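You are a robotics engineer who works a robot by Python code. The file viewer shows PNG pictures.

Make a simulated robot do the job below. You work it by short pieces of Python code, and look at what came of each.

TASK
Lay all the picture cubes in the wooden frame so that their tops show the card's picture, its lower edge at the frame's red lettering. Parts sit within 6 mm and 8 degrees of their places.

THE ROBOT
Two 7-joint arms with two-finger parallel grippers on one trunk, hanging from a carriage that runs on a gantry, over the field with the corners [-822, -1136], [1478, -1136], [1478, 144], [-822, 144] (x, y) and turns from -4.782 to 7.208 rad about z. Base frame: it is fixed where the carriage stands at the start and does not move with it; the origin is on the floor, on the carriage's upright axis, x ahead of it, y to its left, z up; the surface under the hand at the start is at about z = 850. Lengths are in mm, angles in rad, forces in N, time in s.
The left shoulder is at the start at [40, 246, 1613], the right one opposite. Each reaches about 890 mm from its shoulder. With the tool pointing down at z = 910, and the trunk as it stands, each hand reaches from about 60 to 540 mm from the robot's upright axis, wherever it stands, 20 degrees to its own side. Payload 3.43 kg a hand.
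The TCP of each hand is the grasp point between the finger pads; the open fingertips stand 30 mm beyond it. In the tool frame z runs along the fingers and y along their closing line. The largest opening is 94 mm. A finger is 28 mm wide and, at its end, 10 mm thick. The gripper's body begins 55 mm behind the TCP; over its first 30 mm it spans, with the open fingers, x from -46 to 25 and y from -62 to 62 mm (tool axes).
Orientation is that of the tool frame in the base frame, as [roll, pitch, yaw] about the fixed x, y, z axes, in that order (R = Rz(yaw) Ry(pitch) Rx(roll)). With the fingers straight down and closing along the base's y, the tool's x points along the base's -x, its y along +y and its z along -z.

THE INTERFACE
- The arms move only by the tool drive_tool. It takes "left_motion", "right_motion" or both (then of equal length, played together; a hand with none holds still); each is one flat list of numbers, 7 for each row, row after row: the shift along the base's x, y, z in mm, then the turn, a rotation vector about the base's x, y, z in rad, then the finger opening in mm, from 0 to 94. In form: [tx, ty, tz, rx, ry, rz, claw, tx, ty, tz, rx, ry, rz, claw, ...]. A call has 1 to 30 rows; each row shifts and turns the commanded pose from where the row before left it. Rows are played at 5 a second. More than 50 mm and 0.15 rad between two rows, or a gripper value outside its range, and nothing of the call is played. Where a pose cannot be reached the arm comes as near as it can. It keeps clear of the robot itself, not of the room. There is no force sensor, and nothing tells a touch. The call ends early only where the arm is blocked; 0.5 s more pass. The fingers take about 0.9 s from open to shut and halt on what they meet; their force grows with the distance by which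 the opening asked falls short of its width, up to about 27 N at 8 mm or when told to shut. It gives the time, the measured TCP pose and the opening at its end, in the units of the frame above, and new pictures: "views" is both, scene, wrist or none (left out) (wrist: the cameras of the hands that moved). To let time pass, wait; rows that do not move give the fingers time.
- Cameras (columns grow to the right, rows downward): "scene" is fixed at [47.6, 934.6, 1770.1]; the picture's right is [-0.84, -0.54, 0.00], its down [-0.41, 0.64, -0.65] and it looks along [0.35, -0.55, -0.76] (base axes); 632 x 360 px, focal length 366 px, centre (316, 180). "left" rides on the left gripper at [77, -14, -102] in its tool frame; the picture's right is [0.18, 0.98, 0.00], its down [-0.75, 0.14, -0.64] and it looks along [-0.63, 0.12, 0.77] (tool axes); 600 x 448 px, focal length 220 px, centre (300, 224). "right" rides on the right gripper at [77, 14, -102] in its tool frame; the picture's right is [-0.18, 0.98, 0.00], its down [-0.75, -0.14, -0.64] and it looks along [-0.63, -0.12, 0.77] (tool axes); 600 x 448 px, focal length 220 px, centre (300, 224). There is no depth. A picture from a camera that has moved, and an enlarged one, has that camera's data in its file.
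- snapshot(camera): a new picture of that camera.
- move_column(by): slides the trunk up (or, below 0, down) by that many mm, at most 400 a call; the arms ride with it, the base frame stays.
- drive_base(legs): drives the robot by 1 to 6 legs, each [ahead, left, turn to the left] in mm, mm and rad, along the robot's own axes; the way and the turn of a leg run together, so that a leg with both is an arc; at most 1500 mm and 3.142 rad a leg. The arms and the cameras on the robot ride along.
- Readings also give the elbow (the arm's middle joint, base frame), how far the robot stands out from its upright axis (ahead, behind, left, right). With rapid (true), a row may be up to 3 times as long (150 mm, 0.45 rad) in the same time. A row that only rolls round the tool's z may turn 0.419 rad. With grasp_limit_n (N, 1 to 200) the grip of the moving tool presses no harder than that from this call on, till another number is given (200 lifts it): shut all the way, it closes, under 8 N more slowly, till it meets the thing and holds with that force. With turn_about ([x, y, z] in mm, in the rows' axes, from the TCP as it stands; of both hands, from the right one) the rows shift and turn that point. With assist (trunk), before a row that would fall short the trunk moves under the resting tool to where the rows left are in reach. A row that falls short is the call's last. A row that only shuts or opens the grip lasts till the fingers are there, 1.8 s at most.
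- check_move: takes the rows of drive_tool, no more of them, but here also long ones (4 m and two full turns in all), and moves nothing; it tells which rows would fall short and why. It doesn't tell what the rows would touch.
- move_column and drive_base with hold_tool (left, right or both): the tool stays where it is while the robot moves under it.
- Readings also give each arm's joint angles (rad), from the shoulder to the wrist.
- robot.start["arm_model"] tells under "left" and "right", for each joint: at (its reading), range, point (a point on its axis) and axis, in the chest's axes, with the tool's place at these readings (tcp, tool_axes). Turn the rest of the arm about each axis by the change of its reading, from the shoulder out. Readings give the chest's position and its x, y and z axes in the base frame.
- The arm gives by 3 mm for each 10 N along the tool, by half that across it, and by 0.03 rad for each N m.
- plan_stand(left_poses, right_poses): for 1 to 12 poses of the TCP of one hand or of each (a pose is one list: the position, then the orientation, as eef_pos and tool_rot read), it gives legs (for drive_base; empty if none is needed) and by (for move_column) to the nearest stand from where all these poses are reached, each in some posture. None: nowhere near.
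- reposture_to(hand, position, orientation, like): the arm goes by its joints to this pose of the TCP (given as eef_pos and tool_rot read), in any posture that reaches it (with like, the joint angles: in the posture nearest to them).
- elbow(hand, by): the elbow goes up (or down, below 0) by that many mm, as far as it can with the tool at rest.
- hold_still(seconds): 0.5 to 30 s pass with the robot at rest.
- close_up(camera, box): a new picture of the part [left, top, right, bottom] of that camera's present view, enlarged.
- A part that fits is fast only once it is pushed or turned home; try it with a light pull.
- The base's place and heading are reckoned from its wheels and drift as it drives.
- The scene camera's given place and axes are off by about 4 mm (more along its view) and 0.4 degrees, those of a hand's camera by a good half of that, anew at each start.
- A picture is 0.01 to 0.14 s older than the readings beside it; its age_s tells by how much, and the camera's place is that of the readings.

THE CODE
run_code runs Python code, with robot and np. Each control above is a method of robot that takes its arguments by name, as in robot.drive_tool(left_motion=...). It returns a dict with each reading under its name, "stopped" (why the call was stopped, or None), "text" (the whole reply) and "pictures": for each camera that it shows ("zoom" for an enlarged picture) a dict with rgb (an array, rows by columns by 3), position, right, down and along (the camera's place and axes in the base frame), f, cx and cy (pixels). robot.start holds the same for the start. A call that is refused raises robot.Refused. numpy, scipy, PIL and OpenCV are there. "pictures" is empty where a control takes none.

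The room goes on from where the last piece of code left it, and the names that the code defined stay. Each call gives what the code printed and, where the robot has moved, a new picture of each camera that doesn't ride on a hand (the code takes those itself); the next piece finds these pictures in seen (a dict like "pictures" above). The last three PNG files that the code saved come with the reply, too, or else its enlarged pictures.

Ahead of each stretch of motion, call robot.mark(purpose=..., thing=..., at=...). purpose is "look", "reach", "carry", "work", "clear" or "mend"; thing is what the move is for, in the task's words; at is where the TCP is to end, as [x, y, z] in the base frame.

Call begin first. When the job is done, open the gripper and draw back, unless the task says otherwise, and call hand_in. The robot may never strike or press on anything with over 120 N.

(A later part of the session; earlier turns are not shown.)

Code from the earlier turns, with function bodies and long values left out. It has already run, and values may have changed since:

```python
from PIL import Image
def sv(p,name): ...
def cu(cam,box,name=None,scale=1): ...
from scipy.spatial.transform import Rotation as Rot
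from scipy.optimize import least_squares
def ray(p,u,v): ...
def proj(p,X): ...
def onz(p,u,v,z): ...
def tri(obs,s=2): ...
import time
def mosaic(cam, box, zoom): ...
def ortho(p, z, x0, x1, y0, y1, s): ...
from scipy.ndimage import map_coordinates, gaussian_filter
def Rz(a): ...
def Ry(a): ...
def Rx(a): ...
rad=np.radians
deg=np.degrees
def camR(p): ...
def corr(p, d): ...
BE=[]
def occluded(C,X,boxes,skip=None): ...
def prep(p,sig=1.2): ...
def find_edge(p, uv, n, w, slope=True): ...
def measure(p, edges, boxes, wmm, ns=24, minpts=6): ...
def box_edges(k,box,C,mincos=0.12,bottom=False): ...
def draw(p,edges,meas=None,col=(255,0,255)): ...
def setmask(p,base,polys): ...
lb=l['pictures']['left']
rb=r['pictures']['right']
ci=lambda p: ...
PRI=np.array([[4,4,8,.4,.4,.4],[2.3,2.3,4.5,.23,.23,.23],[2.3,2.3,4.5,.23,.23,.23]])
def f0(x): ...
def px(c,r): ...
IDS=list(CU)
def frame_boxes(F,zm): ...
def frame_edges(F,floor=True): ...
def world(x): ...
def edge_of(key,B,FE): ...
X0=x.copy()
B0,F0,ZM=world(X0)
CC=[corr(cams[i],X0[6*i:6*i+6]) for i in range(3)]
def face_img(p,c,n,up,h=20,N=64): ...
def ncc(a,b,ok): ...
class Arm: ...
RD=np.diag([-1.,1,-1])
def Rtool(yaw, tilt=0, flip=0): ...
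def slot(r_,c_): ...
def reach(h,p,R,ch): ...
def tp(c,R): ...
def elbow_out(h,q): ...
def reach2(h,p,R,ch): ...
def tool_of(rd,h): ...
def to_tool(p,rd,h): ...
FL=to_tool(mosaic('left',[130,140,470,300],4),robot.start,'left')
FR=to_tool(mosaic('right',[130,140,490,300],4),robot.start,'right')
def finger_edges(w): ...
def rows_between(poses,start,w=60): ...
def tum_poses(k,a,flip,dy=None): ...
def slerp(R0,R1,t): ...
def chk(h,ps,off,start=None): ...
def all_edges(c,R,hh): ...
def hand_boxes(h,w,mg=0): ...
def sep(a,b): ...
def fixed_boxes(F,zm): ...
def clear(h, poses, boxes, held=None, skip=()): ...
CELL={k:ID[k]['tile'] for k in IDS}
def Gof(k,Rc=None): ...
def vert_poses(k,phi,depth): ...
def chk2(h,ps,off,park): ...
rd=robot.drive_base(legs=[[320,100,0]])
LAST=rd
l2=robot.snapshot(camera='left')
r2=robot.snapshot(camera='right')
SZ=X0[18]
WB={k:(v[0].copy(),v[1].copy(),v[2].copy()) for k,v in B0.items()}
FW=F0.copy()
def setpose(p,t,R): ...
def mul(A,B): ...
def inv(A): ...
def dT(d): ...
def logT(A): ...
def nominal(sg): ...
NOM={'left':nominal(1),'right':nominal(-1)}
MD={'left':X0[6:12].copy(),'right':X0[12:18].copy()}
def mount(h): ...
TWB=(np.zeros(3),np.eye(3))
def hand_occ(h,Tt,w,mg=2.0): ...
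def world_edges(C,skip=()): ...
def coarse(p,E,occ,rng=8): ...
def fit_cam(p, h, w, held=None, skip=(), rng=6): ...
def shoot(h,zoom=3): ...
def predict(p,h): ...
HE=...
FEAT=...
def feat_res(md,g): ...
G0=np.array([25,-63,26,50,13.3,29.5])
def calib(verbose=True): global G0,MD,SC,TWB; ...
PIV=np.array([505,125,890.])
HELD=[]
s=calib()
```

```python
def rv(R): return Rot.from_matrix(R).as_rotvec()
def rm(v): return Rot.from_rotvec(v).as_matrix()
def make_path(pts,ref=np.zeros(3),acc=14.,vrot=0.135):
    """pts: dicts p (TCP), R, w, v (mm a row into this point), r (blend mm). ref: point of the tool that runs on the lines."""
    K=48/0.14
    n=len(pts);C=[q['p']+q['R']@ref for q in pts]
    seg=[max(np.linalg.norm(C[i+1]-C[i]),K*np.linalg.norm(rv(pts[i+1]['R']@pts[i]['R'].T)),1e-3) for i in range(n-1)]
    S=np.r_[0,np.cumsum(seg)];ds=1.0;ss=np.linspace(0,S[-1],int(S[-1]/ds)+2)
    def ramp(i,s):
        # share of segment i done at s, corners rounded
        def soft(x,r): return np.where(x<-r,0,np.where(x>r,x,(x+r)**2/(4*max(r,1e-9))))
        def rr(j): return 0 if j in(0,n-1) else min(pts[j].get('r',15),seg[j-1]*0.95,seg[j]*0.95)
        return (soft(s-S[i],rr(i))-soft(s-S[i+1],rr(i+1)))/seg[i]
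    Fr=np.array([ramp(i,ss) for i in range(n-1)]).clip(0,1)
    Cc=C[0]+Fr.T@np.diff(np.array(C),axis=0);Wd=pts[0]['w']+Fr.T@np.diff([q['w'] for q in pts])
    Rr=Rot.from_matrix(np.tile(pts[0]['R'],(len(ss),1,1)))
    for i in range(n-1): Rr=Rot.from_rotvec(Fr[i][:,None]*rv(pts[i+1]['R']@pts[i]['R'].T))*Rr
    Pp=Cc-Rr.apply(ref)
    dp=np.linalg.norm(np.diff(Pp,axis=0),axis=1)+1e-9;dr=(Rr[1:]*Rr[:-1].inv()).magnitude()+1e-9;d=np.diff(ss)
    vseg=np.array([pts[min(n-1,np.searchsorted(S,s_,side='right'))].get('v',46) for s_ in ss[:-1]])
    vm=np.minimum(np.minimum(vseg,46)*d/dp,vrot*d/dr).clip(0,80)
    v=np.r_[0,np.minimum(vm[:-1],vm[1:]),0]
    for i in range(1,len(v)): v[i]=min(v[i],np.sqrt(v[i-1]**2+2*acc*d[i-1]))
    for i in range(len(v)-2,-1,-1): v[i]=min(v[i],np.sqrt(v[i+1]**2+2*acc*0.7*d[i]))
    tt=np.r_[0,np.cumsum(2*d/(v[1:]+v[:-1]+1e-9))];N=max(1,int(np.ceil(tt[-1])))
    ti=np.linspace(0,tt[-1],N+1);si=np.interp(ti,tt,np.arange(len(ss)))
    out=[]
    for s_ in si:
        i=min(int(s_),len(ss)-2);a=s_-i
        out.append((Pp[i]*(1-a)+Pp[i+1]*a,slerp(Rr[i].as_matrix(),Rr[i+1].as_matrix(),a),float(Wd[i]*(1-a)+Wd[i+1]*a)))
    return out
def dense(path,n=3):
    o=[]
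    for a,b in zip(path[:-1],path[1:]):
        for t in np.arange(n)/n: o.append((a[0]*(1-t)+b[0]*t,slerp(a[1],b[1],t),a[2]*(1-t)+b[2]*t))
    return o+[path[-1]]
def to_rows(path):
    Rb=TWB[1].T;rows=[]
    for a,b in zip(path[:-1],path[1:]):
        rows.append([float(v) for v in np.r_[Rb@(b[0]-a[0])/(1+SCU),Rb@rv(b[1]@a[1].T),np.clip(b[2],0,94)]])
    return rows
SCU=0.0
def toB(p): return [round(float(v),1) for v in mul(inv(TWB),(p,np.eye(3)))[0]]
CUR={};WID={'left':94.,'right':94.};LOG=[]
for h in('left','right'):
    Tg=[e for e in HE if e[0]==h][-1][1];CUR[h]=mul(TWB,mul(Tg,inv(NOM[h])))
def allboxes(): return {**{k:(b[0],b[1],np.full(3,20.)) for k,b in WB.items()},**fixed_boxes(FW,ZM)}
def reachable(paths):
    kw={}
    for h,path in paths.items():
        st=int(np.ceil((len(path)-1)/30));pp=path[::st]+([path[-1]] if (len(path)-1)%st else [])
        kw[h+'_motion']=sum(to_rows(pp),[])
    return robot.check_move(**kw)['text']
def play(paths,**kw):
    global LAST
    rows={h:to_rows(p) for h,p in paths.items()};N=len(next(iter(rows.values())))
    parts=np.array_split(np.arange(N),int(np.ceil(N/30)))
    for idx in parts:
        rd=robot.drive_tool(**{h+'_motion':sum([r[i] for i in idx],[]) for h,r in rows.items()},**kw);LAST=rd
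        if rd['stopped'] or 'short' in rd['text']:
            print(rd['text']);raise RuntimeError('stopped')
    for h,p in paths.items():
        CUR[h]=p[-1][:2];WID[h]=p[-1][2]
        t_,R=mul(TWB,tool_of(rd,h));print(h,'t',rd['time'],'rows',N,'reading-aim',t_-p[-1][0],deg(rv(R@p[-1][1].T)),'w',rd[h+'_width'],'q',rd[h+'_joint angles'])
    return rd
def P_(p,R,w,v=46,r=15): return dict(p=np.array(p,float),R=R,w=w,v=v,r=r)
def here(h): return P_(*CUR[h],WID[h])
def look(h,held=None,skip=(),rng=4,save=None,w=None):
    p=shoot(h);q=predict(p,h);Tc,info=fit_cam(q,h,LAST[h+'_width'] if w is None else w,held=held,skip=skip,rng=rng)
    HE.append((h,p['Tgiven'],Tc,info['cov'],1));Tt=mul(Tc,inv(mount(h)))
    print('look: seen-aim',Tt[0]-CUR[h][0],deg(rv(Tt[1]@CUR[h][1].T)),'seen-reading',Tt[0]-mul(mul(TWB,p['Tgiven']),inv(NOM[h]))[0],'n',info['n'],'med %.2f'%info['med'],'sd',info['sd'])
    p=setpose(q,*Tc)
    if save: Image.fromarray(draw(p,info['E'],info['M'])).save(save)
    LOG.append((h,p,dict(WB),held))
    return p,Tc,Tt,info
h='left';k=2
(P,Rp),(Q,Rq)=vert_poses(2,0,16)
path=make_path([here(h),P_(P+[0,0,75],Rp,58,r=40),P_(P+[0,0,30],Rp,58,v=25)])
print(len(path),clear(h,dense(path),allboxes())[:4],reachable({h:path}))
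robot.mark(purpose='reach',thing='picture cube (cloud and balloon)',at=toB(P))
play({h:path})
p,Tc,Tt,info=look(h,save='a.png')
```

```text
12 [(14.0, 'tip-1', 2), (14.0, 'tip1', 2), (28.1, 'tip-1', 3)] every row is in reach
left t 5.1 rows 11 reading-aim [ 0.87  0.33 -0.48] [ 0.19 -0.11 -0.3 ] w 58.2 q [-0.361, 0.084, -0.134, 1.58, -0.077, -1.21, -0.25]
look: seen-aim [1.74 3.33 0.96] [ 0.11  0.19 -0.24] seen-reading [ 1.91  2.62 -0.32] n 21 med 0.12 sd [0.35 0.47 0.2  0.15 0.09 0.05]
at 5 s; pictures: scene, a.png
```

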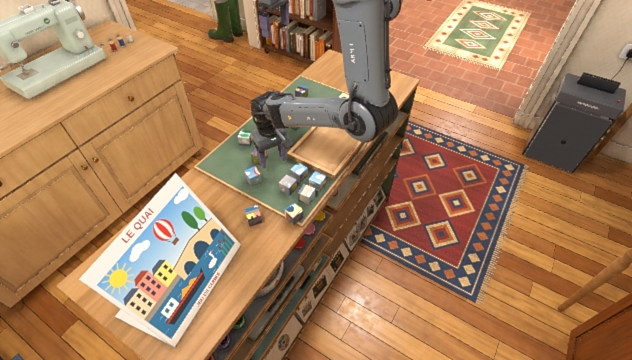

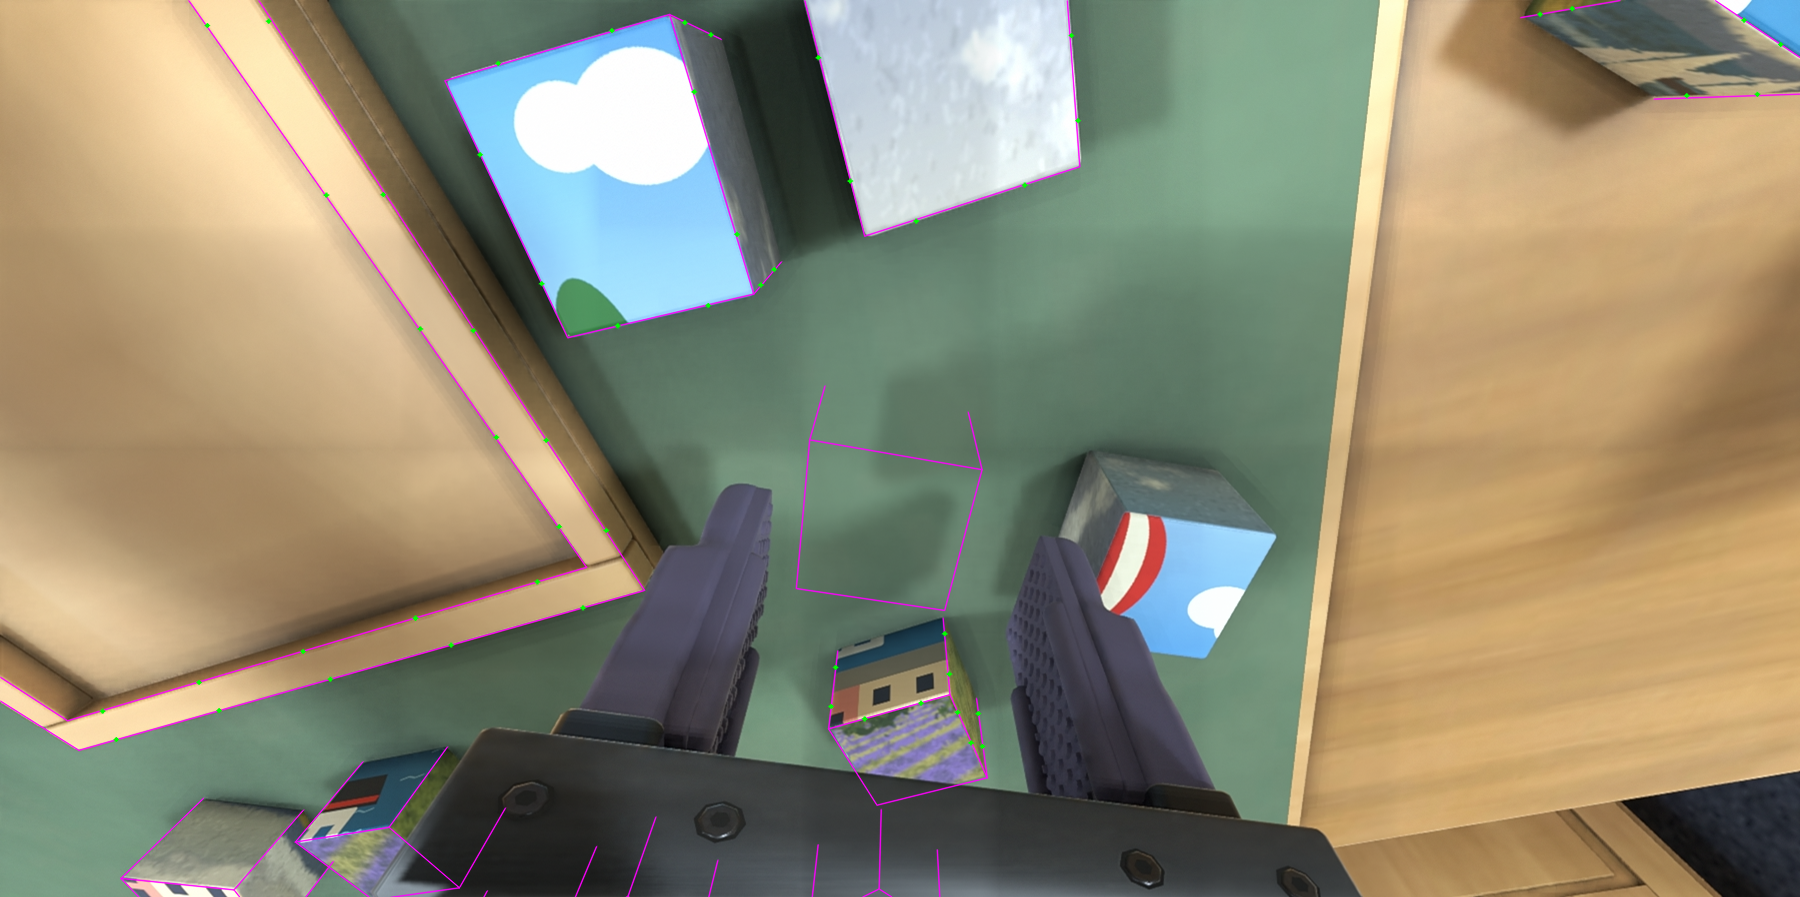

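```python
def fit_box(p,box,occ,dof=(0,1,5),ws=(4,2,1,0.8),bottom=False,prior=None,key='x',mincos=0.12):
    c,R,hh=box;c0,R0=c,R;dof=list(dof);prep(p)
    for wm in ws:
        E=box_edges(key,(c,R,hh),p['position'],bottom=bottom,mincos=mincos);M=measure(p,E,occ,wm)
        if len(M)<2: return None,dict(n=len(M),M=M,E=E)
        L=np.vstack([hh*(BE[m[0][1]][0]+m[1][:,None]*(BE[m[0][1]][1]-BE[m[0][1]][0])) for m in M]);UV=np.vstack([m[2] for m in M]);N=np.vstack([np.tile(m[3]*m[4],(len(m[1]),1)) for m in M])
        def ap(x):
            d=np.zeros(6);d[dof]=x;return c+d[:3],rm(rad(d[3:]))@R
        def f(x):
            c_,R_=ap(x);r=((proj(p,c_+L@R_.T)-UV)*N).sum(1)/0.15
            return np.r_[r,(np.r_[c_-c0,deg(rv(R_@R0.T))]/(prior if prior is not None else np.full(6,10.)))[dof]]
        s=least_squares(f,np.zeros(len(dof)),loss='cauchy' if wm<1.5 else 'soft_l1');c,R=ap(s.x)
    return (c,R,hh),dict(n=len(M),M=M,E=box_edges(key,(c,R,hh),p['position'],bottom=bottom,mincos=mincos),med=float(np.median(np.abs(s.fun[:-len(dof)])))*0.15,sd=np.sqrt(np.diag(np.linalg.inv(s.jac.T@s.jac))))
def yaw_of(R): return deg(np.arctan2(R[1,0],R[0,0]))
a_,b_,c_=[onz(p,u,v,X0[19]) for u,v in((1127,513),(1276,536),(1207,657))]
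print(a_,b_,c_,np.linalg.norm(a_-b_),np.linalg.norm(c_-b_))
yw=np.arctan2(*(c_-b_)[[1,0]]);cc=(a_+c_)/2-[0,0,SZ/2]
occ={k:v for k,v in info['occ'].items() if k!=2}
b,i2=fit_box(p,(cc,Rz(yw),WB[2][2]),occ);print(b[0],yaw_of(b[1]),i2['n'],i2['med'],i2['sd'])
NEW2=b
def scene_check(name='s.png',zoom=5):
    S=corr(mosaic('scene',[190,70,410,232],zoom),X0[:6]);E=world_edges(S['position'])
    Image.fromarray(draw(S,E)).save(name);return S
WB[2]=b
S=scene_check()
```

```text
[605.74 374.19 894.77] [622.88 408.93 894.77] [657.7  392.24 894.77] 38.73498825290789 38.614900316941295
[631.75 382.68 874.86] -26.71185766460871 5 0.05156188077867707 [0.12 0.09 0.27]
at 5 s; pictures: s.png
```

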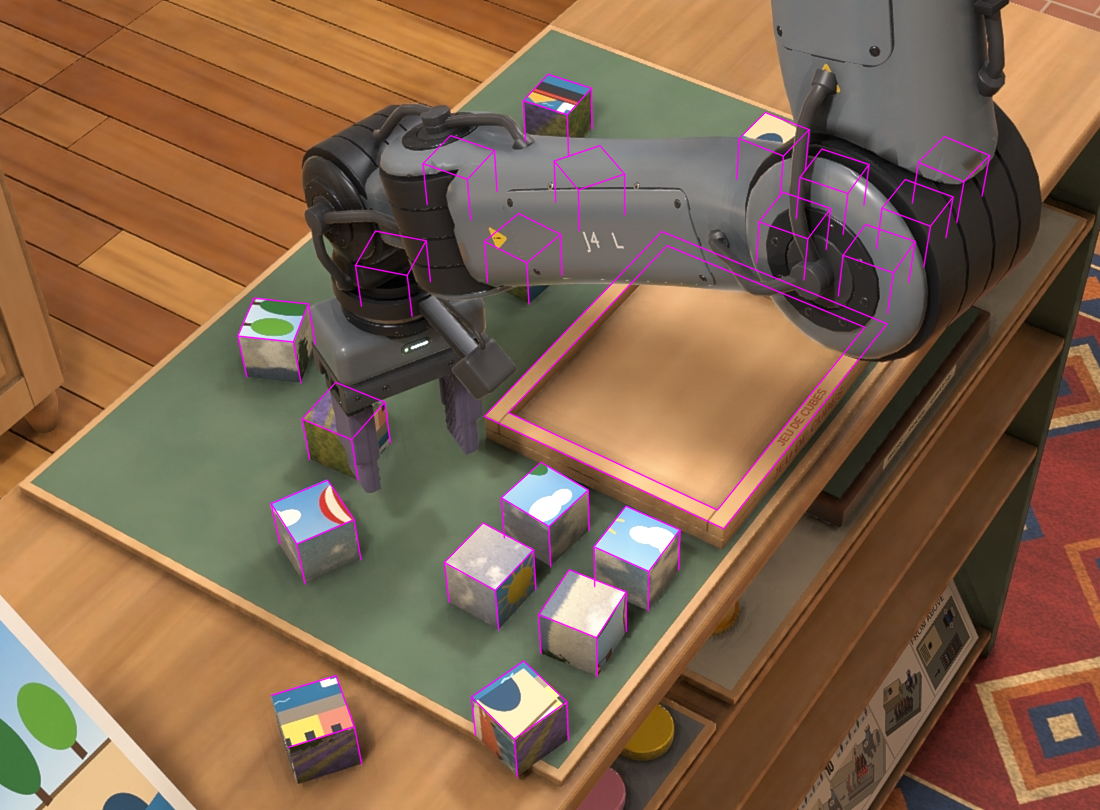

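```python
for k in IDS:
    c,R,hh=WB[k];L=B0[k][1].T@Gof(k).T;WB[k]=(c,R@np.round(L),hh)   # axes now: picture up, picture left, face normal
WB[2]=(np.r_[WB[2][0][:2],X0[19]-SZ/2],WB[2][1],WB[2][2])
def vpick(k,phi,depth):
    c,R,_=WB[k];return c+[0,0,SZ/2-depth+30],Rtool(phi+yaw_of(R))
def check_cube(p,info,k,ws=(2,1,0.8)):
    occ={j:v for j,v in info['occ'].items() if j!=k}
    b,i2=fit_box(p,WB[k],occ,ws=ws)
    if b is None: print('cube',k,'NOT SEEN');return None
    d=b[0]-WB[k][0];dy=deg(rv(b[1]@WB[k][1].T))[2]
    print('cube',k,'shift',d[:2],'yaw %.2f'%dy,'n',i2['n'],'of',len(i2['E']),'med %.2f'%i2['med'],'sd',i2['sd'])
    return b if i2['n']>=4 and i2['med']<0.2 else None
CUR[h]=Tt;k=2
P,Rp=vpick(2,0,16)
path=make_path([here(h),P_(P+[0,0,36],Rp,58,r=8),P_(P+[0,0,26],Rp,58,v=20)])
print(len(path),clear(h,dense(path),allboxes())[:4],reachable({h:path}))
robot.mark(purpose='reach',thing='picture cube (cloud and balloon)',at=toB(P))
play({h:path})
p,Tc,Tt,info=look(h,save='a.png')
b=check_cube(p,info,2)
```

```text
7 [(9.9, 'tip1', 2), (9.9, 'tip-1', 2), (29.3, 'tip-1', 3)] every row is in reach
left t 6.6 rows 6 reading-aim [-2.16 -2.19 -0.17] [-0.36 -0.28  0.15] w 58.2 q [-0.265, 0.056, 0.084, 1.478, -0.229, -1.204, -0.314]
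look: seen-aim [-0.85  0.09 -0.19] [-0.37 -0.22  0.28] seen-reading [ 0.47  1.81 -0.85] n 21 med 0.11 sd [0.26 0.26 0.3  0.1  0.07 0.05]
cube 2 shift [-0.03  0.09] yaw 0.82 n 6 of 6 med 0.06 sd [0.12 0.07 0.31]
at 7 s; pictures: scene, a.png
```

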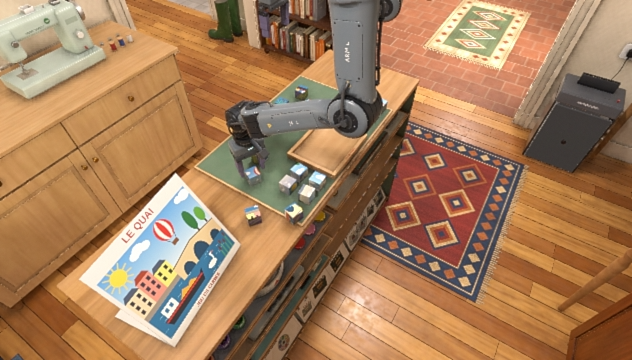

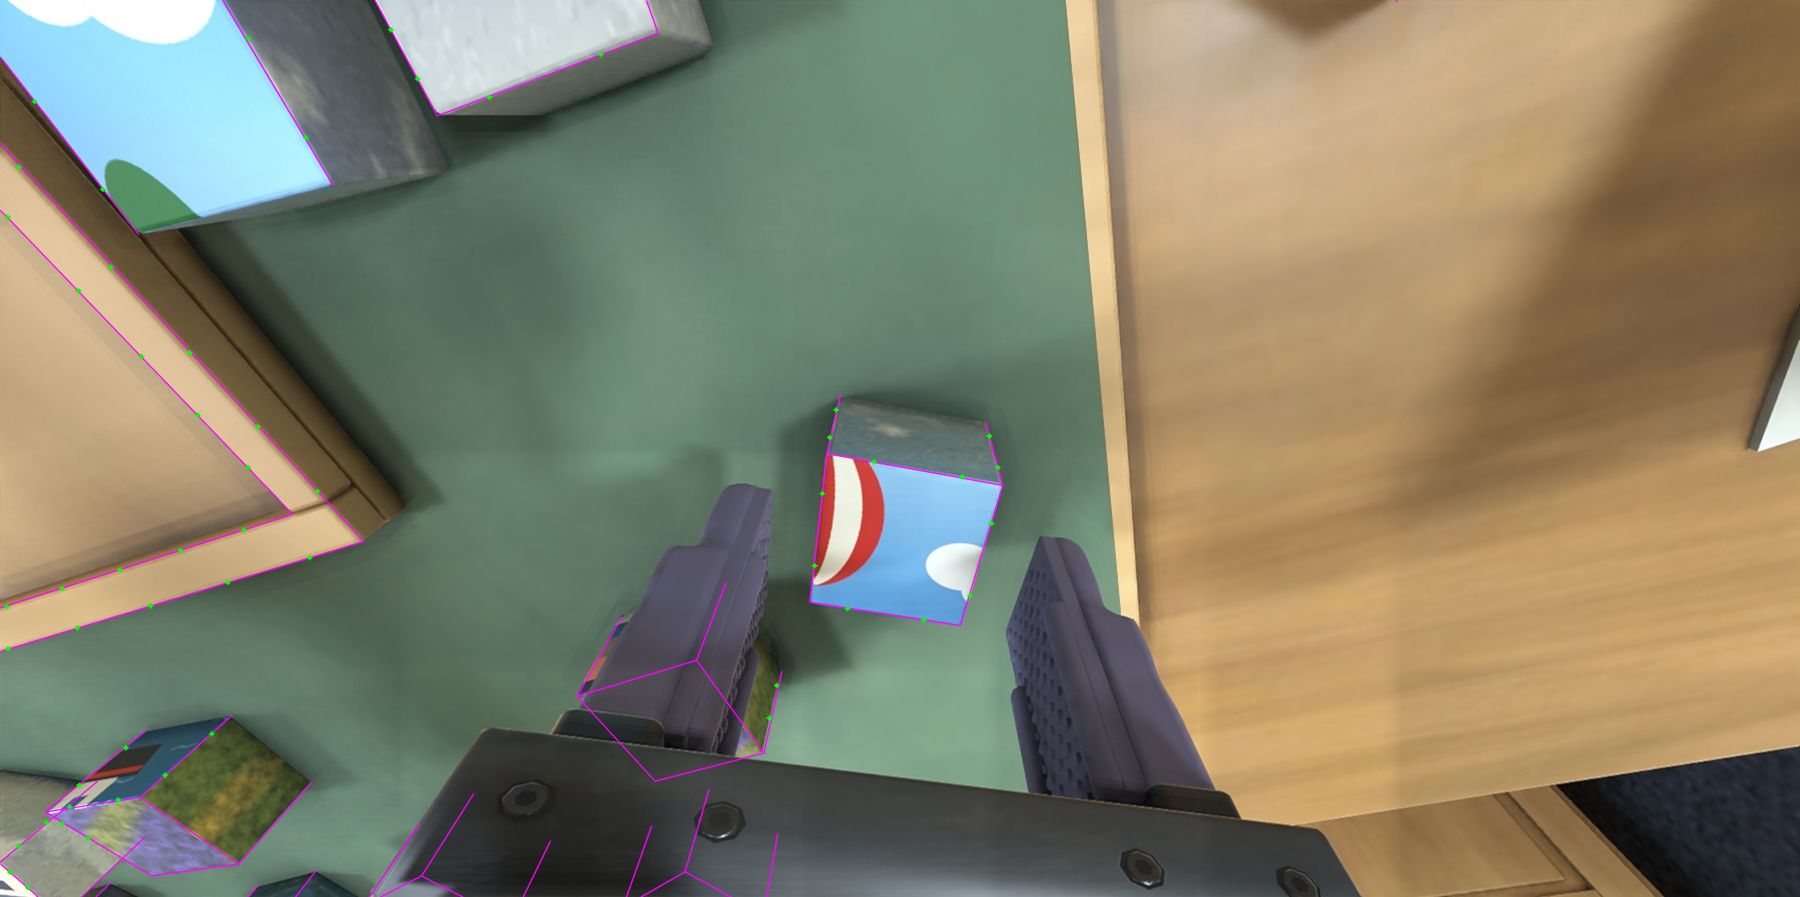

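```python
WB[2]=b;CUR[h]=Tt
P,Rp=vpick(2,0,16)
def grip_path(h,P,Rp,w,v=14):
    path=make_path([here(h),P_(P,Rp,w,v=v)],acc=10)
    return path+[(P,Rp,0.)]
path=grip_path(h,P,Rp,50)
print(len(path),clear(h,dense(path[:-1]),allboxes())[:4])
play({h:path},grasp_limit_n=18)
p,Tc,Tt,info=look(h,save='a.png',rng=3)
occ={j:v for j,v in info['occ'].items() if j!=2}
occ.update(hand_occ(h,Tt,LAST[h+'_width']+1.5,0.3))
b,i2=fit_box(p,WB[2],occ,dof=range(6),ws=(2,1,0.8),bottom=True,prior=np.array([3,3,3,1,1,2.]))
print(b[0]-WB[2][0],deg(rv(b[1]@WB[2][1].T)),i2['n'],i2['med'],i2['sd'])
print('in tool',logT(mul(inv(Tt),(b[0],b[1]@RD))))
Image.fromarray(draw(p,i2['E'],i2['M'])[300:750,600:1200]).resize((1200,900)).save('b.png')
```

```text
6 [(5.0, 'tip-1', 2), (5.0, 'tip1', 2), (9.9, 'fin-1', 2), (9.9, 'fin1', 2)]
left t 8.8 rows 5 reading-aim [-0.52 -3.68 -0.77] [ 0.09  0.07 -0.1 ] w 39.1 q [-0.223, 0.073, 0.045, 1.361, -0.19, -1.134, -0.309]
look: seen-aim [ 0.64 -0.4  -0.79] [-0.06  0.16 -0.1 ] seen-reading [ 1.53  2.6  -1.58] n 16 med 0.10 sd [0.26 0.37 0.3  0.16 0.08 0.05]
[ 0.24 -0.15 -0.02] [-0.28 -0.52 -0.12] 6 0.06388098461798347 [0.25 0.16 0.39 0.59 0.38 0.49]
in tool [ 0.4   0.12 33.13 -0.09 -0.72  0.02]
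at 9 s; pictures: scene, a.png, b.png
```

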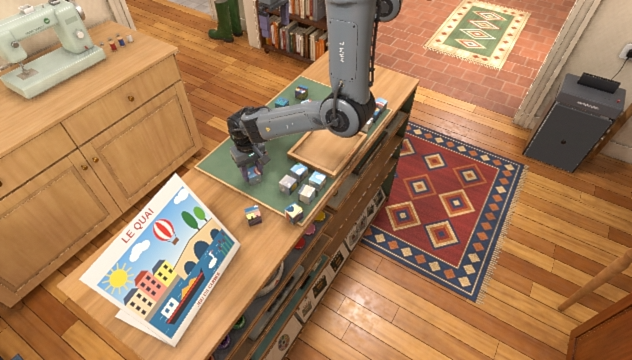

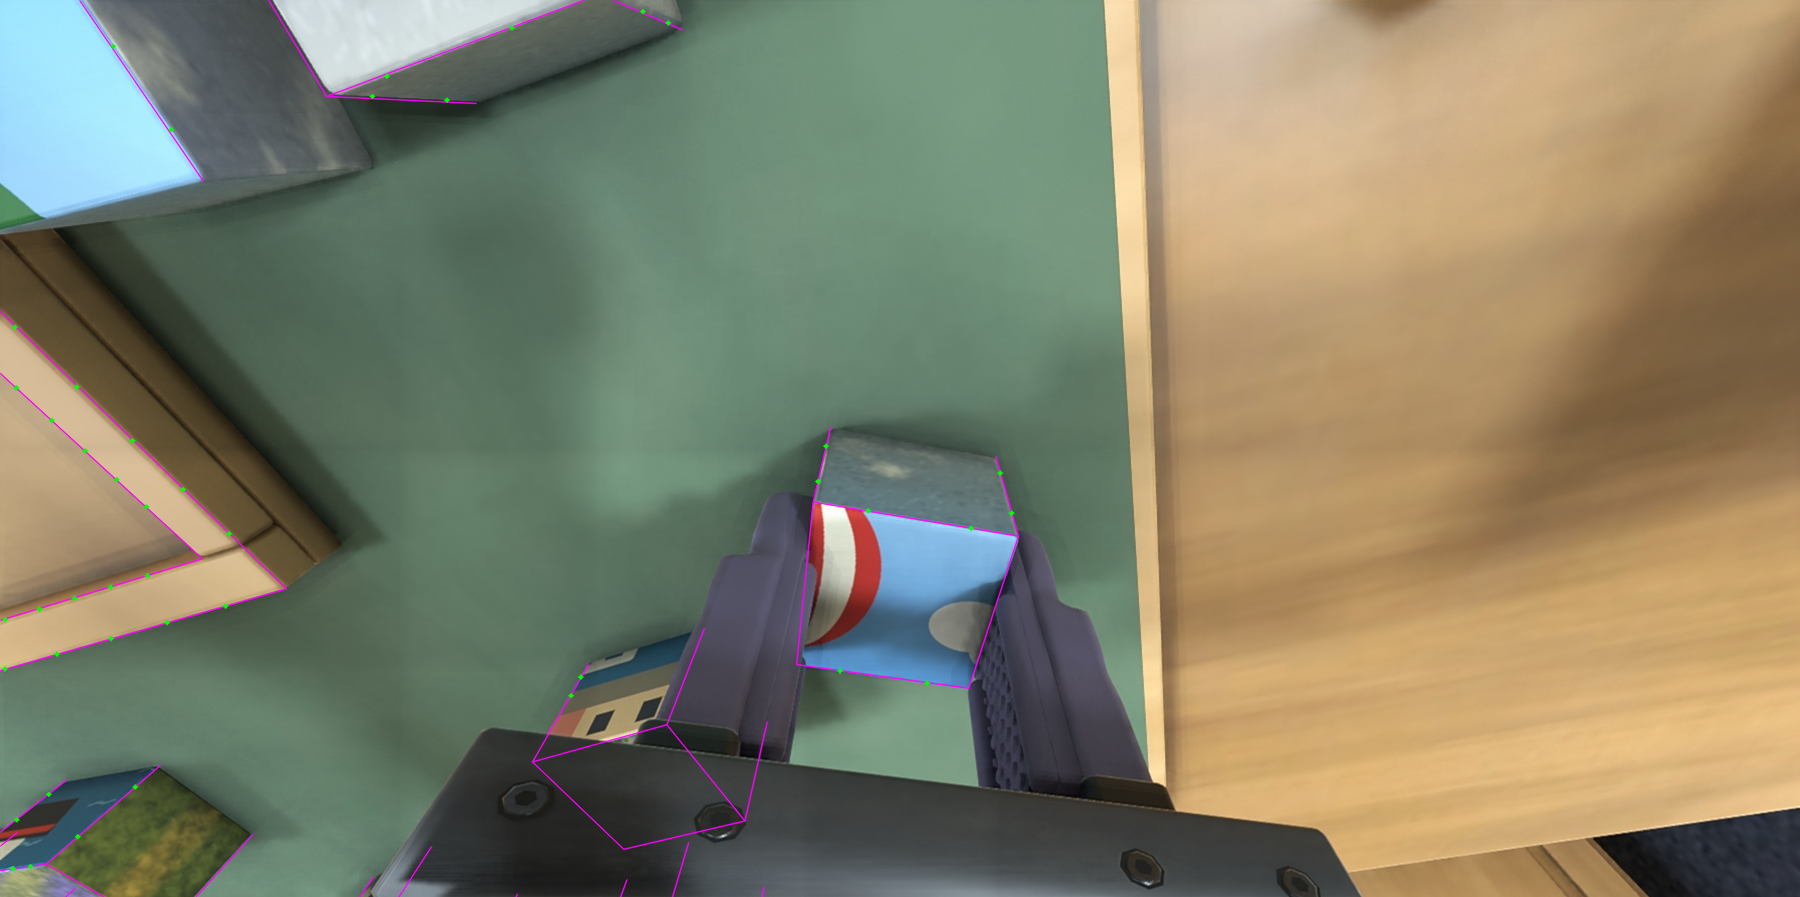

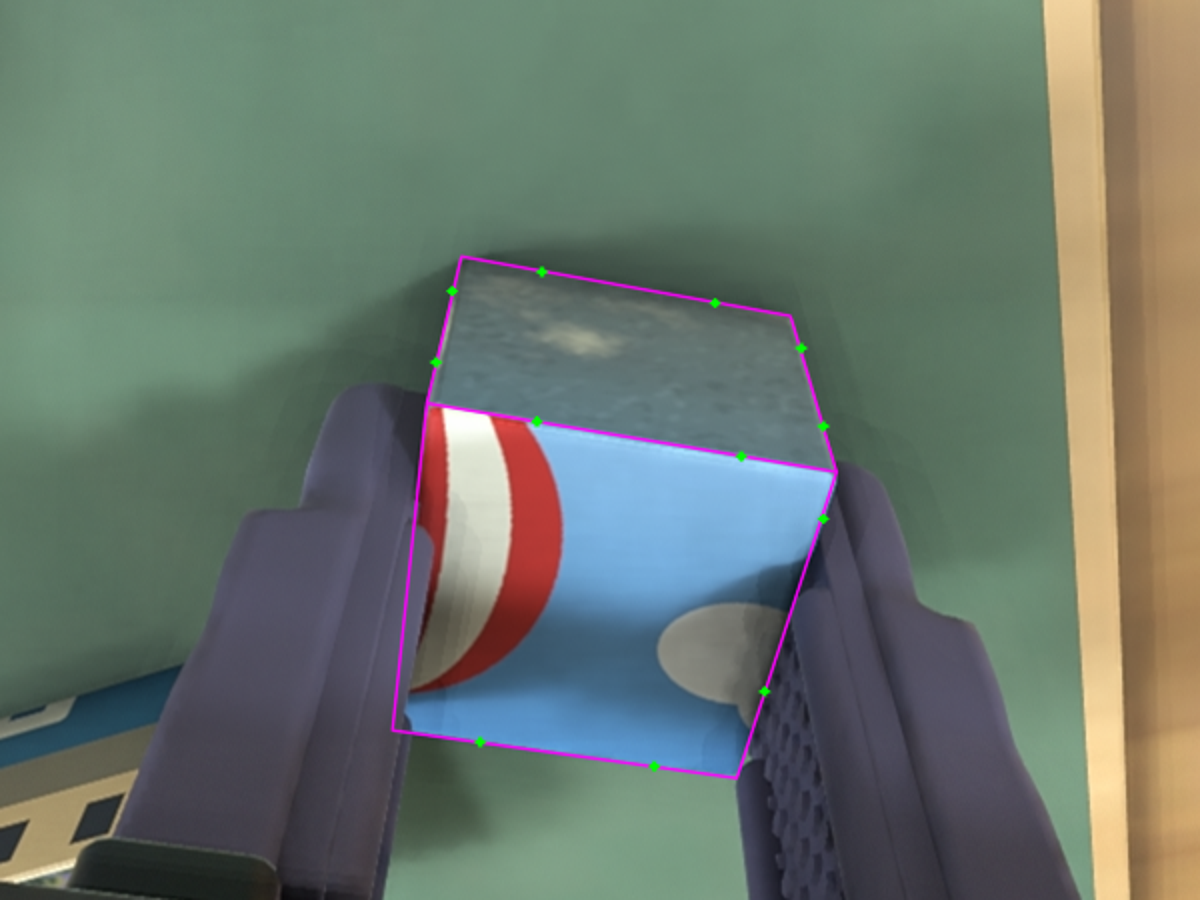

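```python
ZF=858.2;ZT=X0[19];HC={}
def held_fit(h,p,Tc,Tt,info,k,guess,save=None,prior=(1,1,1,.6,.6,.6)):
    occ={j:v for j,v in info['occ'].items() if j not in(k,'held')}
    occ.update(hand_occ(h,Tt,LAST[h+'_width']+1.5,0.3))
    b,i2=fit_box(p,(guess[0],guess[1],np.full(3,SZ/2)),occ,dof=range(6),ws=(2,1,0.8),bottom=True,prior=np.array(prior,float))
    print('held: moved',b[0]-guess[0],deg(rv(b[1]@guess[1].T)),'n',i2['n'],'med %.2f'%i2['med'],'in tool',mul(inv(Tt),b[:2])[0])
    if save: Image.fromarray(draw(p,i2['E']+info['E'],i2['M']+info['M'])).save(save)
    return b[:2],i2
def goal(k):
    r_,c_=CELL[k];hx=FW[4]/2-0.15-20-0.8;hy=FW[5]/2-0.15-20-0.8
    return np.r_[(np.array([FW[0],FW[1],0])+Rz(rad(FW[2]))@[hx*(1.5-r_)/1.5,hy*(2-c_)/2,0])[:2],ZF+SZ/2]
def tool_for(cubeT,inhand): return mul(cubeT,inv(inhand))
def carry_path(h,k,inhand,cT,via_yaw=None,zt=None,lift=None):
    c0,R0=mul(CUR[h],inhand);zt=zt or ZF+40+20+24
    pts=[here(h)];A=tool_for((np.r_[c0[:2],zt],R0),inhand);pts.append(P_(*A,0,v=35,r=22))
    if via_yaw is not None:
        Rm=Rz(rad(via_yaw/2))@slerp(R0,Rz(-rad(via_yaw))@cT[1],0.5)
        pts.append(P_(*tool_for((np.r_[(c0[:2]+cT[0][:2])/2,zt],Rm),inhand),0))
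    pts.append(P_(*tool_for((np.r_[cT[0][:2],zt],cT[1]),inhand),0,r=min(22,zt-cT[0][2]-2)))
    pts.append(P_(*tool_for(cT,inhand),0,v=22))
    return make_path(pts,ref=inhand[0])
k=2;CUR[h]=Tt
# level as it stood on the mat
b=(b[0],Rz(rad(yaw_of(b[1]))))
HC[h]=mul(inv(Tc),b);HELD.append((h,HC[h]));inhand=mul(inv(Tt),b)
g=goal(k);hov=np.r_[g[0]-1.5,g[1],FW[3]+4+20]
path=carry_path(h,k,inhand,(hov,np.eye(3)))
print(g,len(path),clear(h,dense(path),allboxes(),held=inhand,skip=(k,))[:5],reachable({h:path}))
robot.mark(purpose='carry',thing='picture cube (cloud and balloon)',at=toB(tool_for((g,np.eye(3)),inhand)[0]))
play({h:path});del WB[k]
p,Tc,Tt,info=look(h,held=HC[h])
b,i2=held_fit(h,p,Tc,Tt,info,k,mul(Tc,HC[h]),save='a.png')
print(b[0]-hov,deg(rv(b[1])))
```

```text
[566.93 124.27 878.1 ] 14 [(-0.1, 'held', 'mat'), (4.0, 'held', 'fF'), (7.9, 'held', 'table'), (23.0, 'tip-1', 'mat'), (23.0, 'tip1', 'mat')] every row is in reach
left t 12.0 rows 13 reading-aim [-2.35 -2.79 -0.26] [ 0.22  0.03 -0.06] w 39.1 q [-0.218, -0.01, -0.705, 1.382, 0.41, -1.197, 0.311]
look: seen-aim [-0.82 -1.99  0.79] [0.05 0.12 0.06] seen-reading [1.12 0.74 0.17] n 22 med 0.10 sd [0.37 0.28 0.14 0.1  0.07 0.04]
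held: moved [ 0.13 -0.15 -0.36] [-0.16 -0.36 -0.25] n 6 med 0.07 in tool [ 0.27 -0.03 33.49]
[-0.76 -2.12  0.44] [-0.11 -0.24 -0.19]
at 12 s; pictures: scene, a.png
```

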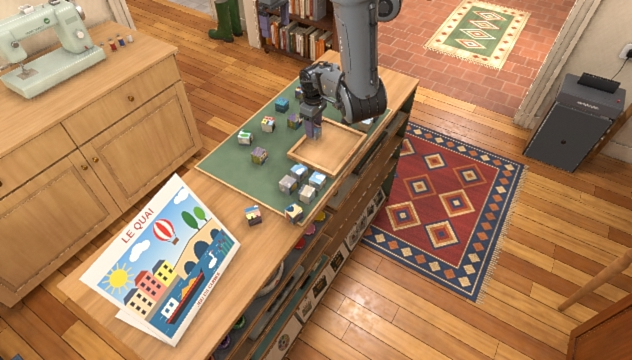

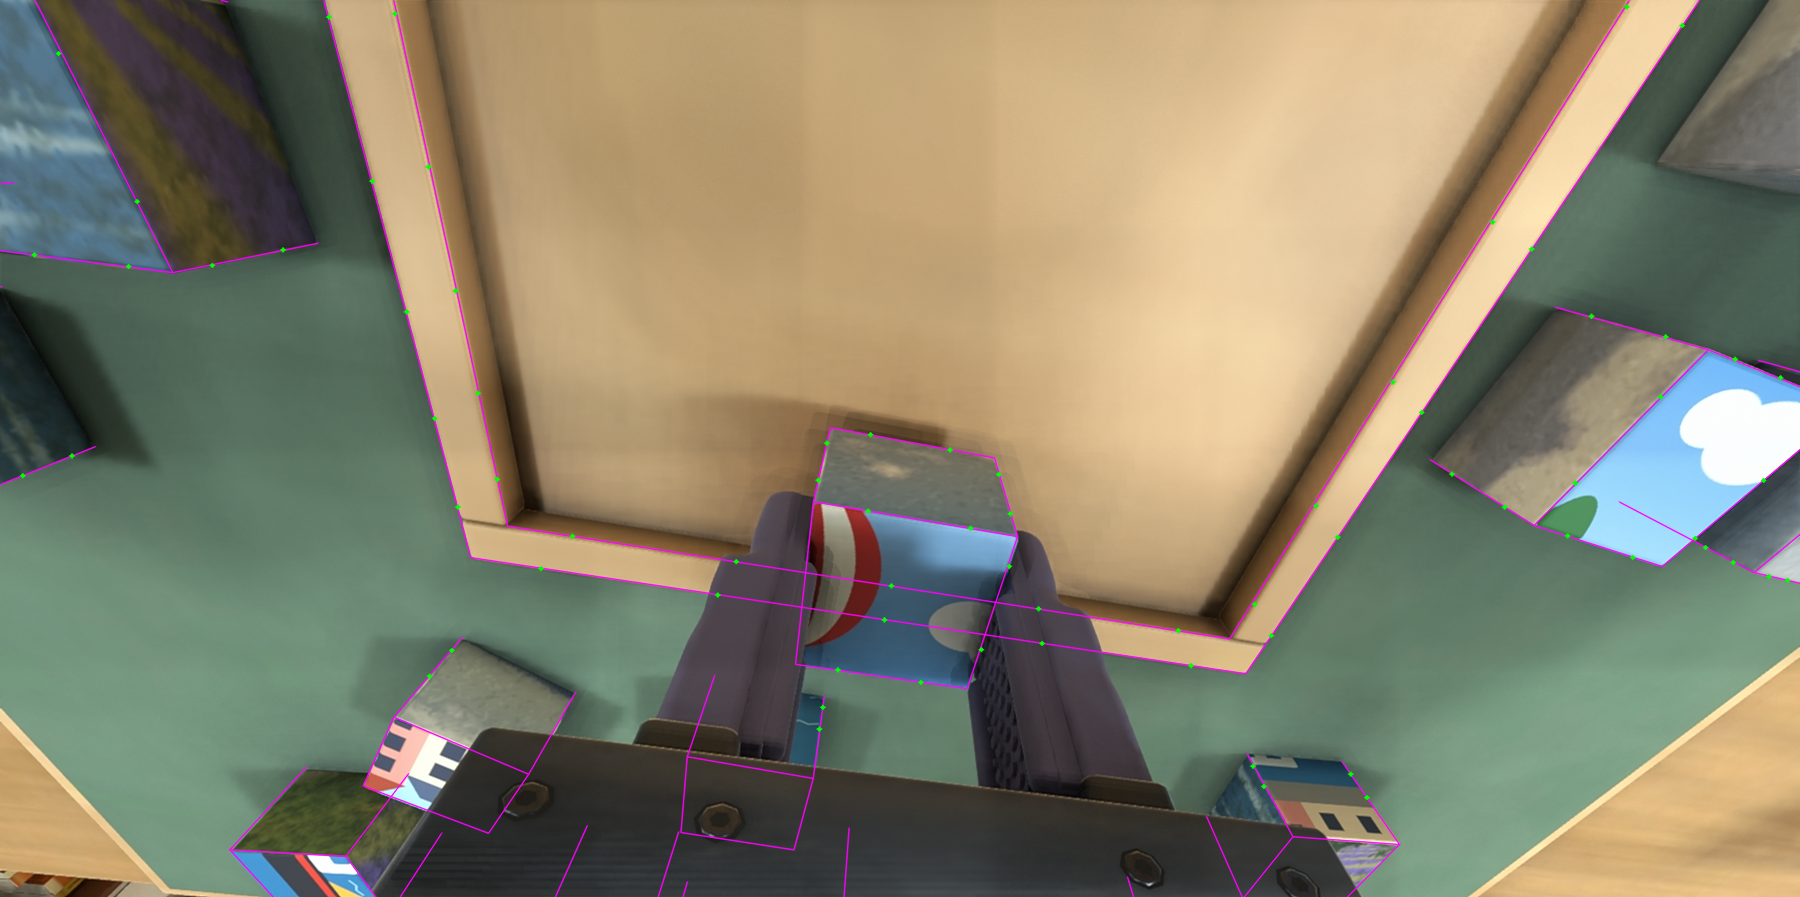

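```python
pz=cu('left',[255,130,355,205],'a.png',2)
pf=cu('left',[375,170,475,245],'b.png',2)
print(pz['f'])
s=calib();print(s.fun[-45:])
```

```text
1313.1
MD {'left': array([ 0.69, -0.2 , -0.13,  0.12, -0.15,  0.13]), 'right': array([ 1.33, -0.35,  4.15,  0.03, -0.14, -0.  ])} G [ 23.69 -62.45  21.44  39.03  13.44  29.5 ] W [ 0.76 -1.21 -1.83 -0.05 -0.02  0.05 -0.17  0.21 -0.03] scale 0.0092 cost 17.5 103
[ 0.59  0.32 -0.1  -0.06  0.01  0.28 -0.43  0.62 -1.72  1.82  0.04  0.35 -1.38 -0.02 -1.15 -1.03 -0.04  0.03  1.17  1.02  0.61 -0.08  0.35  0.28 -1.92 -1.29
  0.15  0.66 -0.89 -0.07  0.24 -0.61  1.27  0.42 -0.47  1.22  0.61  1.28 -0.02 -0.17  0.93 -1.45  0.44 -0.14 -0.36]
at 12 s; pictures: a.png, b.png
```

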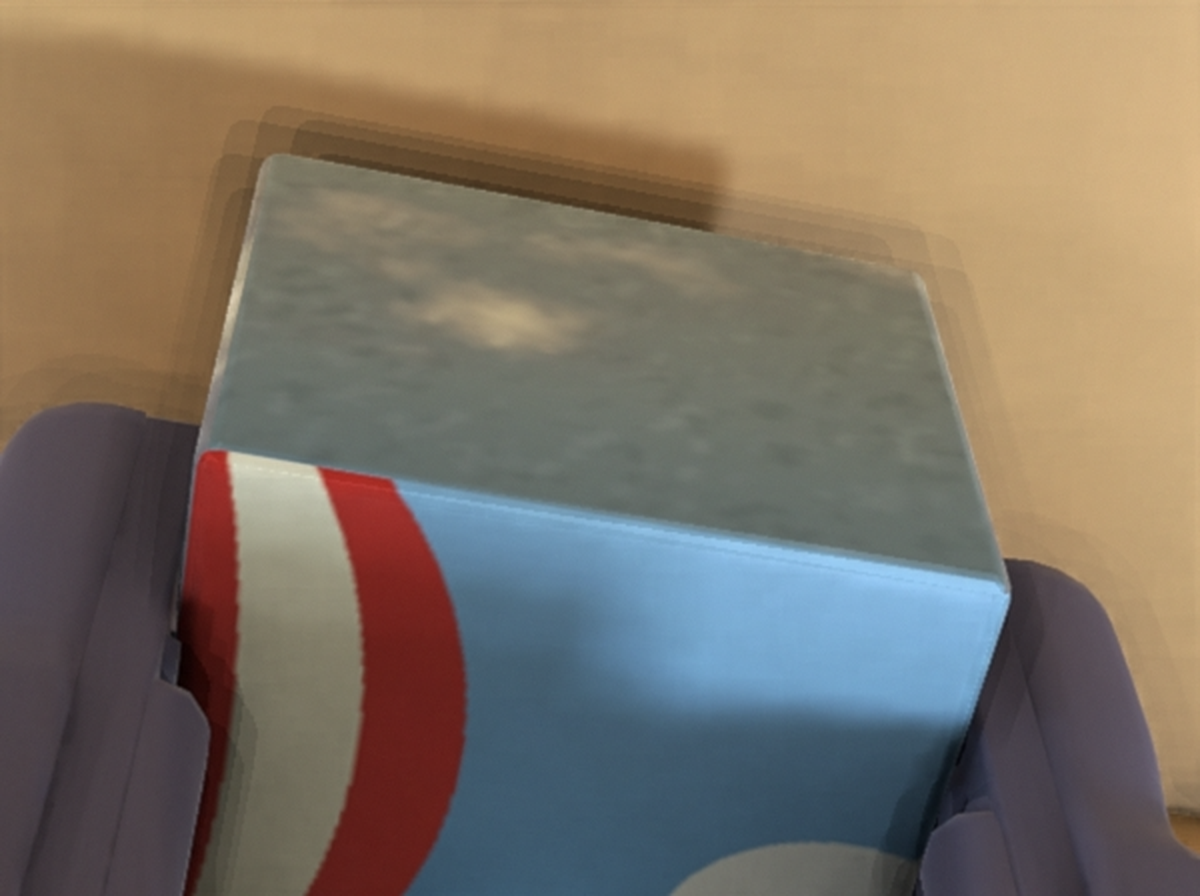

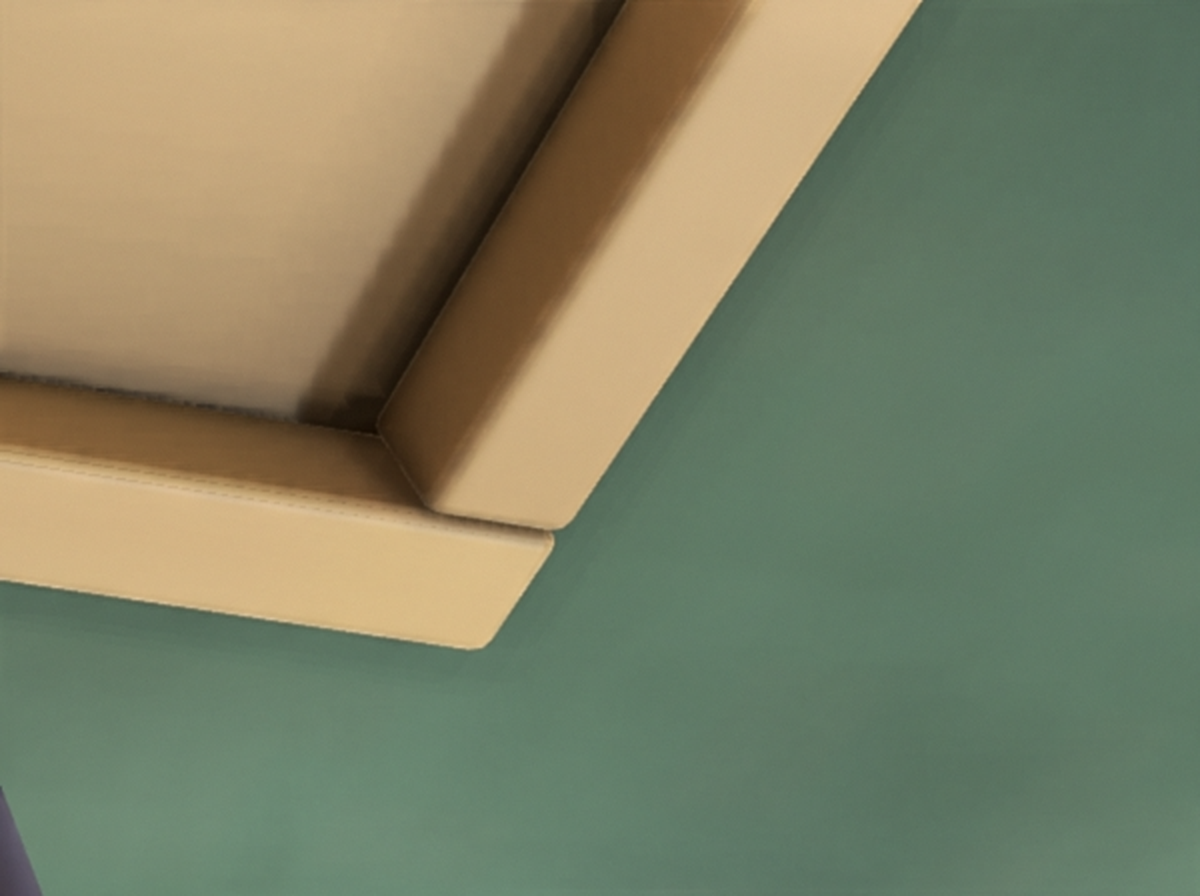

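```python
RHO=1.2
def redge(box,i,C,rho=RHO):
    c,R,h=box;a,b,n1,n2=BE[i];N1,N2=R@n1,R@n2
    off=-rho*(N1+N2);A=c+R@(h*a)+off;Bb=c+R@(h*b)+off
    v=C-(A+Bb)/2;c1,c2=v@N1,v@N2;L=np.hypot(c1,c2)
    if c1>0 and c2>0: m=(N1+N2)/np.sqrt(2);ty=1
    else: m=(abs(c2)*N1+abs(c1)*N2)/L;ty=0
    return A+rho*m,Bb+rho*m,ty,c1/L,c2/L
def box_edges(k,box,C,mincos=0.12,bottom=False,only=None):
    E=[];R=box[1]
    for i in(only or range(12)):
        A,Bb,ty,c1,c2=redge(box,i,C)
        if max(c1,c2)<mincos or (0<min(c1,c2)<mincos): continue
        if not bottom and min((R@BE[i][2])[2],(R@BE[i][3])[2])<-0.9: continue
        E.append(((k,i,ty),A,Bb,k))
    return E
TOPE={ax:[i for i,(a,b,n1,n2) in enumerate(BE) if a[ax]!=b[ax] and max(n1[2],n2[2])>0] for ax in(0,1)}
def frame_edges2(F,C,zm):
    E=[]
    for k,b in frame_boxes(F,zm).items(): E+=box_edges(k,b,C,only=TOPE[1 if k in('fN','fF') else 0])
    return E
def wsig(key,mpp):
    return (0.08+0.25*mpp)*(3.0 if (isinstance(key[0],str) and key[0][0]=='f' and key[2]==1) else 1.0)
# views: scene, the two start views, and the hand views so far
VW=[dict(p=CC[0],h=None,c2=0,occ={},Tg=None),dict(p=CC[1],h='left',c2=0,occ={},Tg=HE[0][1],st=0),dict(p=CC[2],h='right',c2=0,occ={},Tg=HE[1][1],st=0)]
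for i,(h_,p_,wb,held) in enumerate(LOG):
    Tc_=(p_['position'],camR(p_));oc=hand_occ(h_,mul(Tc_,inv(mount(h_))),58 if i<2 else 39)
    if i>=2: oc['held']=mul(Tc_,HC['left'])+(np.full(3,22.),)
    VW.append(dict(p=p_,h=h_,c2=1 if i<2 else 2,occ=oc,Tg=p_['Tgiven'],st=1))
sc=1/1.009
def scl(v): return PIV+(np.array(v)-PIV)*sc
keys=IDS+['2b']
cube0={k:np.r_[scl(B0[k][0])[:2],yaw_of(B0[k][1])] for k in IDS};cube0['2b']=np.r_[scl(NEW2[0])[:2],yaw_of(NEW2[1])]
T0s=[(scl(v['p']['position']),camR(v['p'])) for v in VW];NV=len(VW)
y0=np.r_[np.zeros(6*NV),40,895,887,504.7,124.3,0,876.7,164.3,205.2,12,np.array([cube0[k] for k in keys]).ravel()]
def world2(y,c2):
    s_,zt,z8=y[6*NV:6*NV+3];F=np.r_[y[6*NV+3:6*NV+10],858];Bx={}
    for k,v in zip(keys,y[6*NV+10:].reshape(-1,3)):
        if (k==2 and c2!=0) or (k=='2b' and c2!=1): continue
        Bx[k]=(np.array([v[0],v[1],(z8 if k==8 else zt)-s_/2]),Rz(rad(v[2])),np.full(3,s_/2))
    return Bx,F,zt-s_
def bundle(y,ws):
  for w in ws:
    MS=[]
    for i,v in enumerate(VW):
        Bx,F,zm=world2(y,v['c2']);T_=mul(T0s[i],dT(y[6*i:6*i+6]));E=frame_edges2(F,T_[0],zm)
        for k,b_ in Bx.items(): E+=box_edges(k,b_,T_[0])
        MS.append(measure(setpose(v['p'],*T_),E,{**Bx,**frame_boxes(F,zm),**v['occ']},w))
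    def rview(y,i):
        v=VW[i];Bx,F,zm=world2(y,v['c2']);Bx.update(frame_boxes(F,zm));T_=mul(T0s[i],dT(y[6*i:6*i+6]));p_=setpose(v['p'],*T_);r=[]
        for key,ts,uv,n,mpp,st in MS[i]:
            A,Bb=redge(Bx[key[0]],key[1],T_[0])[:2];r.append(((proj(p_,A+ts[:,None]*(Bb-A))-uv)@n)*mpp/wsig(key,mpp))
        return np.concatenate(r)
    def fr(y):
        pr=(y-y0)/5;pr[6*NV]=(y[6*NV]-40)/0.001;pr[6*NV+3:6*NV+7]=(y-y0)[6*NV+3:6*NV+7]/0.01
        return np.concatenate([rview(y,i) for i in range(NV)]+[pr])
    s=least_squares(fr,y,loss='cauchy',max_nfev=8);y=s.x
    print(w,[len(m) for m in MS],np.median(np.abs(s.fun[:-len(y)])),y[6*NV:6*NV+10])
  return y,s
t=time.time();y,s=bundle(y0.copy(),(1.5,1.0,0.8));print(time.time()-t)
print(np.sqrt(np.diag(np.linalg.inv(s.jac.T@s.jac)))[6*NV:6*NV+10]);print(y[:6*NV].reshape(-1,6))
for k,v in zip(keys,y[6*NV+10:].reshape(-1,3)): print(k,v)
```

```text
1.5 [138, 96, 86, 25, 22, 13, 23] 0.5170954127416263 [ 40.   894.79 886.82 504.7  124.28  -0.   876.69 164.6  205.38  12.12]
1.0 [138, 101, 87, 25, 22, 13, 23] 0.5411734675348072 [ 40.   894.79 886.82 504.7  124.31  -0.   876.72 164.6  205.38  12.11]
0.8 [138, 101, 87, 25, 22, 13, 21] 0.5216261856763291 [ 40.   894.4  886.42 504.7  124.32  -0.   876.35 164.66 205.44  12.08]
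31.125881910324097
[0.   1.69 1.7  0.01 0.95 0.01 1.69 0.14 0.18 0.07]
[[ 0.05  0.07  0.13 -0.02 -0.   -0.  ]
 [-0.06 -0.19  0.43  0.03  0.02  0.01]
 [ 0.2  -0.14  0.2   0.01 -0.03 -0.02]
 [-0.06 -0.34  0.3  -0.03  0.04  0.04]
 [ 0.1  -0.35  0.17 -0.07  0.06  0.05]
 [-0.39  0.1   0.24  0.09  0.16  0.07]
 [-0.15 -0.26  0.5   0.06  0.02  0.02]]
1 [669.71 298.77   3.79]
2 [592.6  314.69 -27.17]
3 [514.8  288.84  -5.87]
4 [444.97 288.9    1.89]
5 [514.81 350.75  -2.15]
6 [445.15 350.71   5.73]
7 [437.13 430.55 -15.83]
8 [537.93 497.76 -36.01]
9 [766.21 254.89  23.67]
10 [740.1  154.08  16.43]
11 [669.74  89.18  -4.01]
12 [764.15  37.31   4.36]
13 [745.03 -69.27   4.6 ]
14 [673.5   -5.5  -28.75]
15 [ 575.45 -116.89   -0.96]
16 [ 514.5  -101.85    4.14]
17 [514.46 -40.28   3.94]
18 [444.79 -40.27   3.71]
19 [ 444.67 -102.01    1.14]
20 [ 444.65 -163.87   -3.89]
2b [630.86 380.73 -26.45]
at 12 s; pictures: none, as the robot has not moved
```

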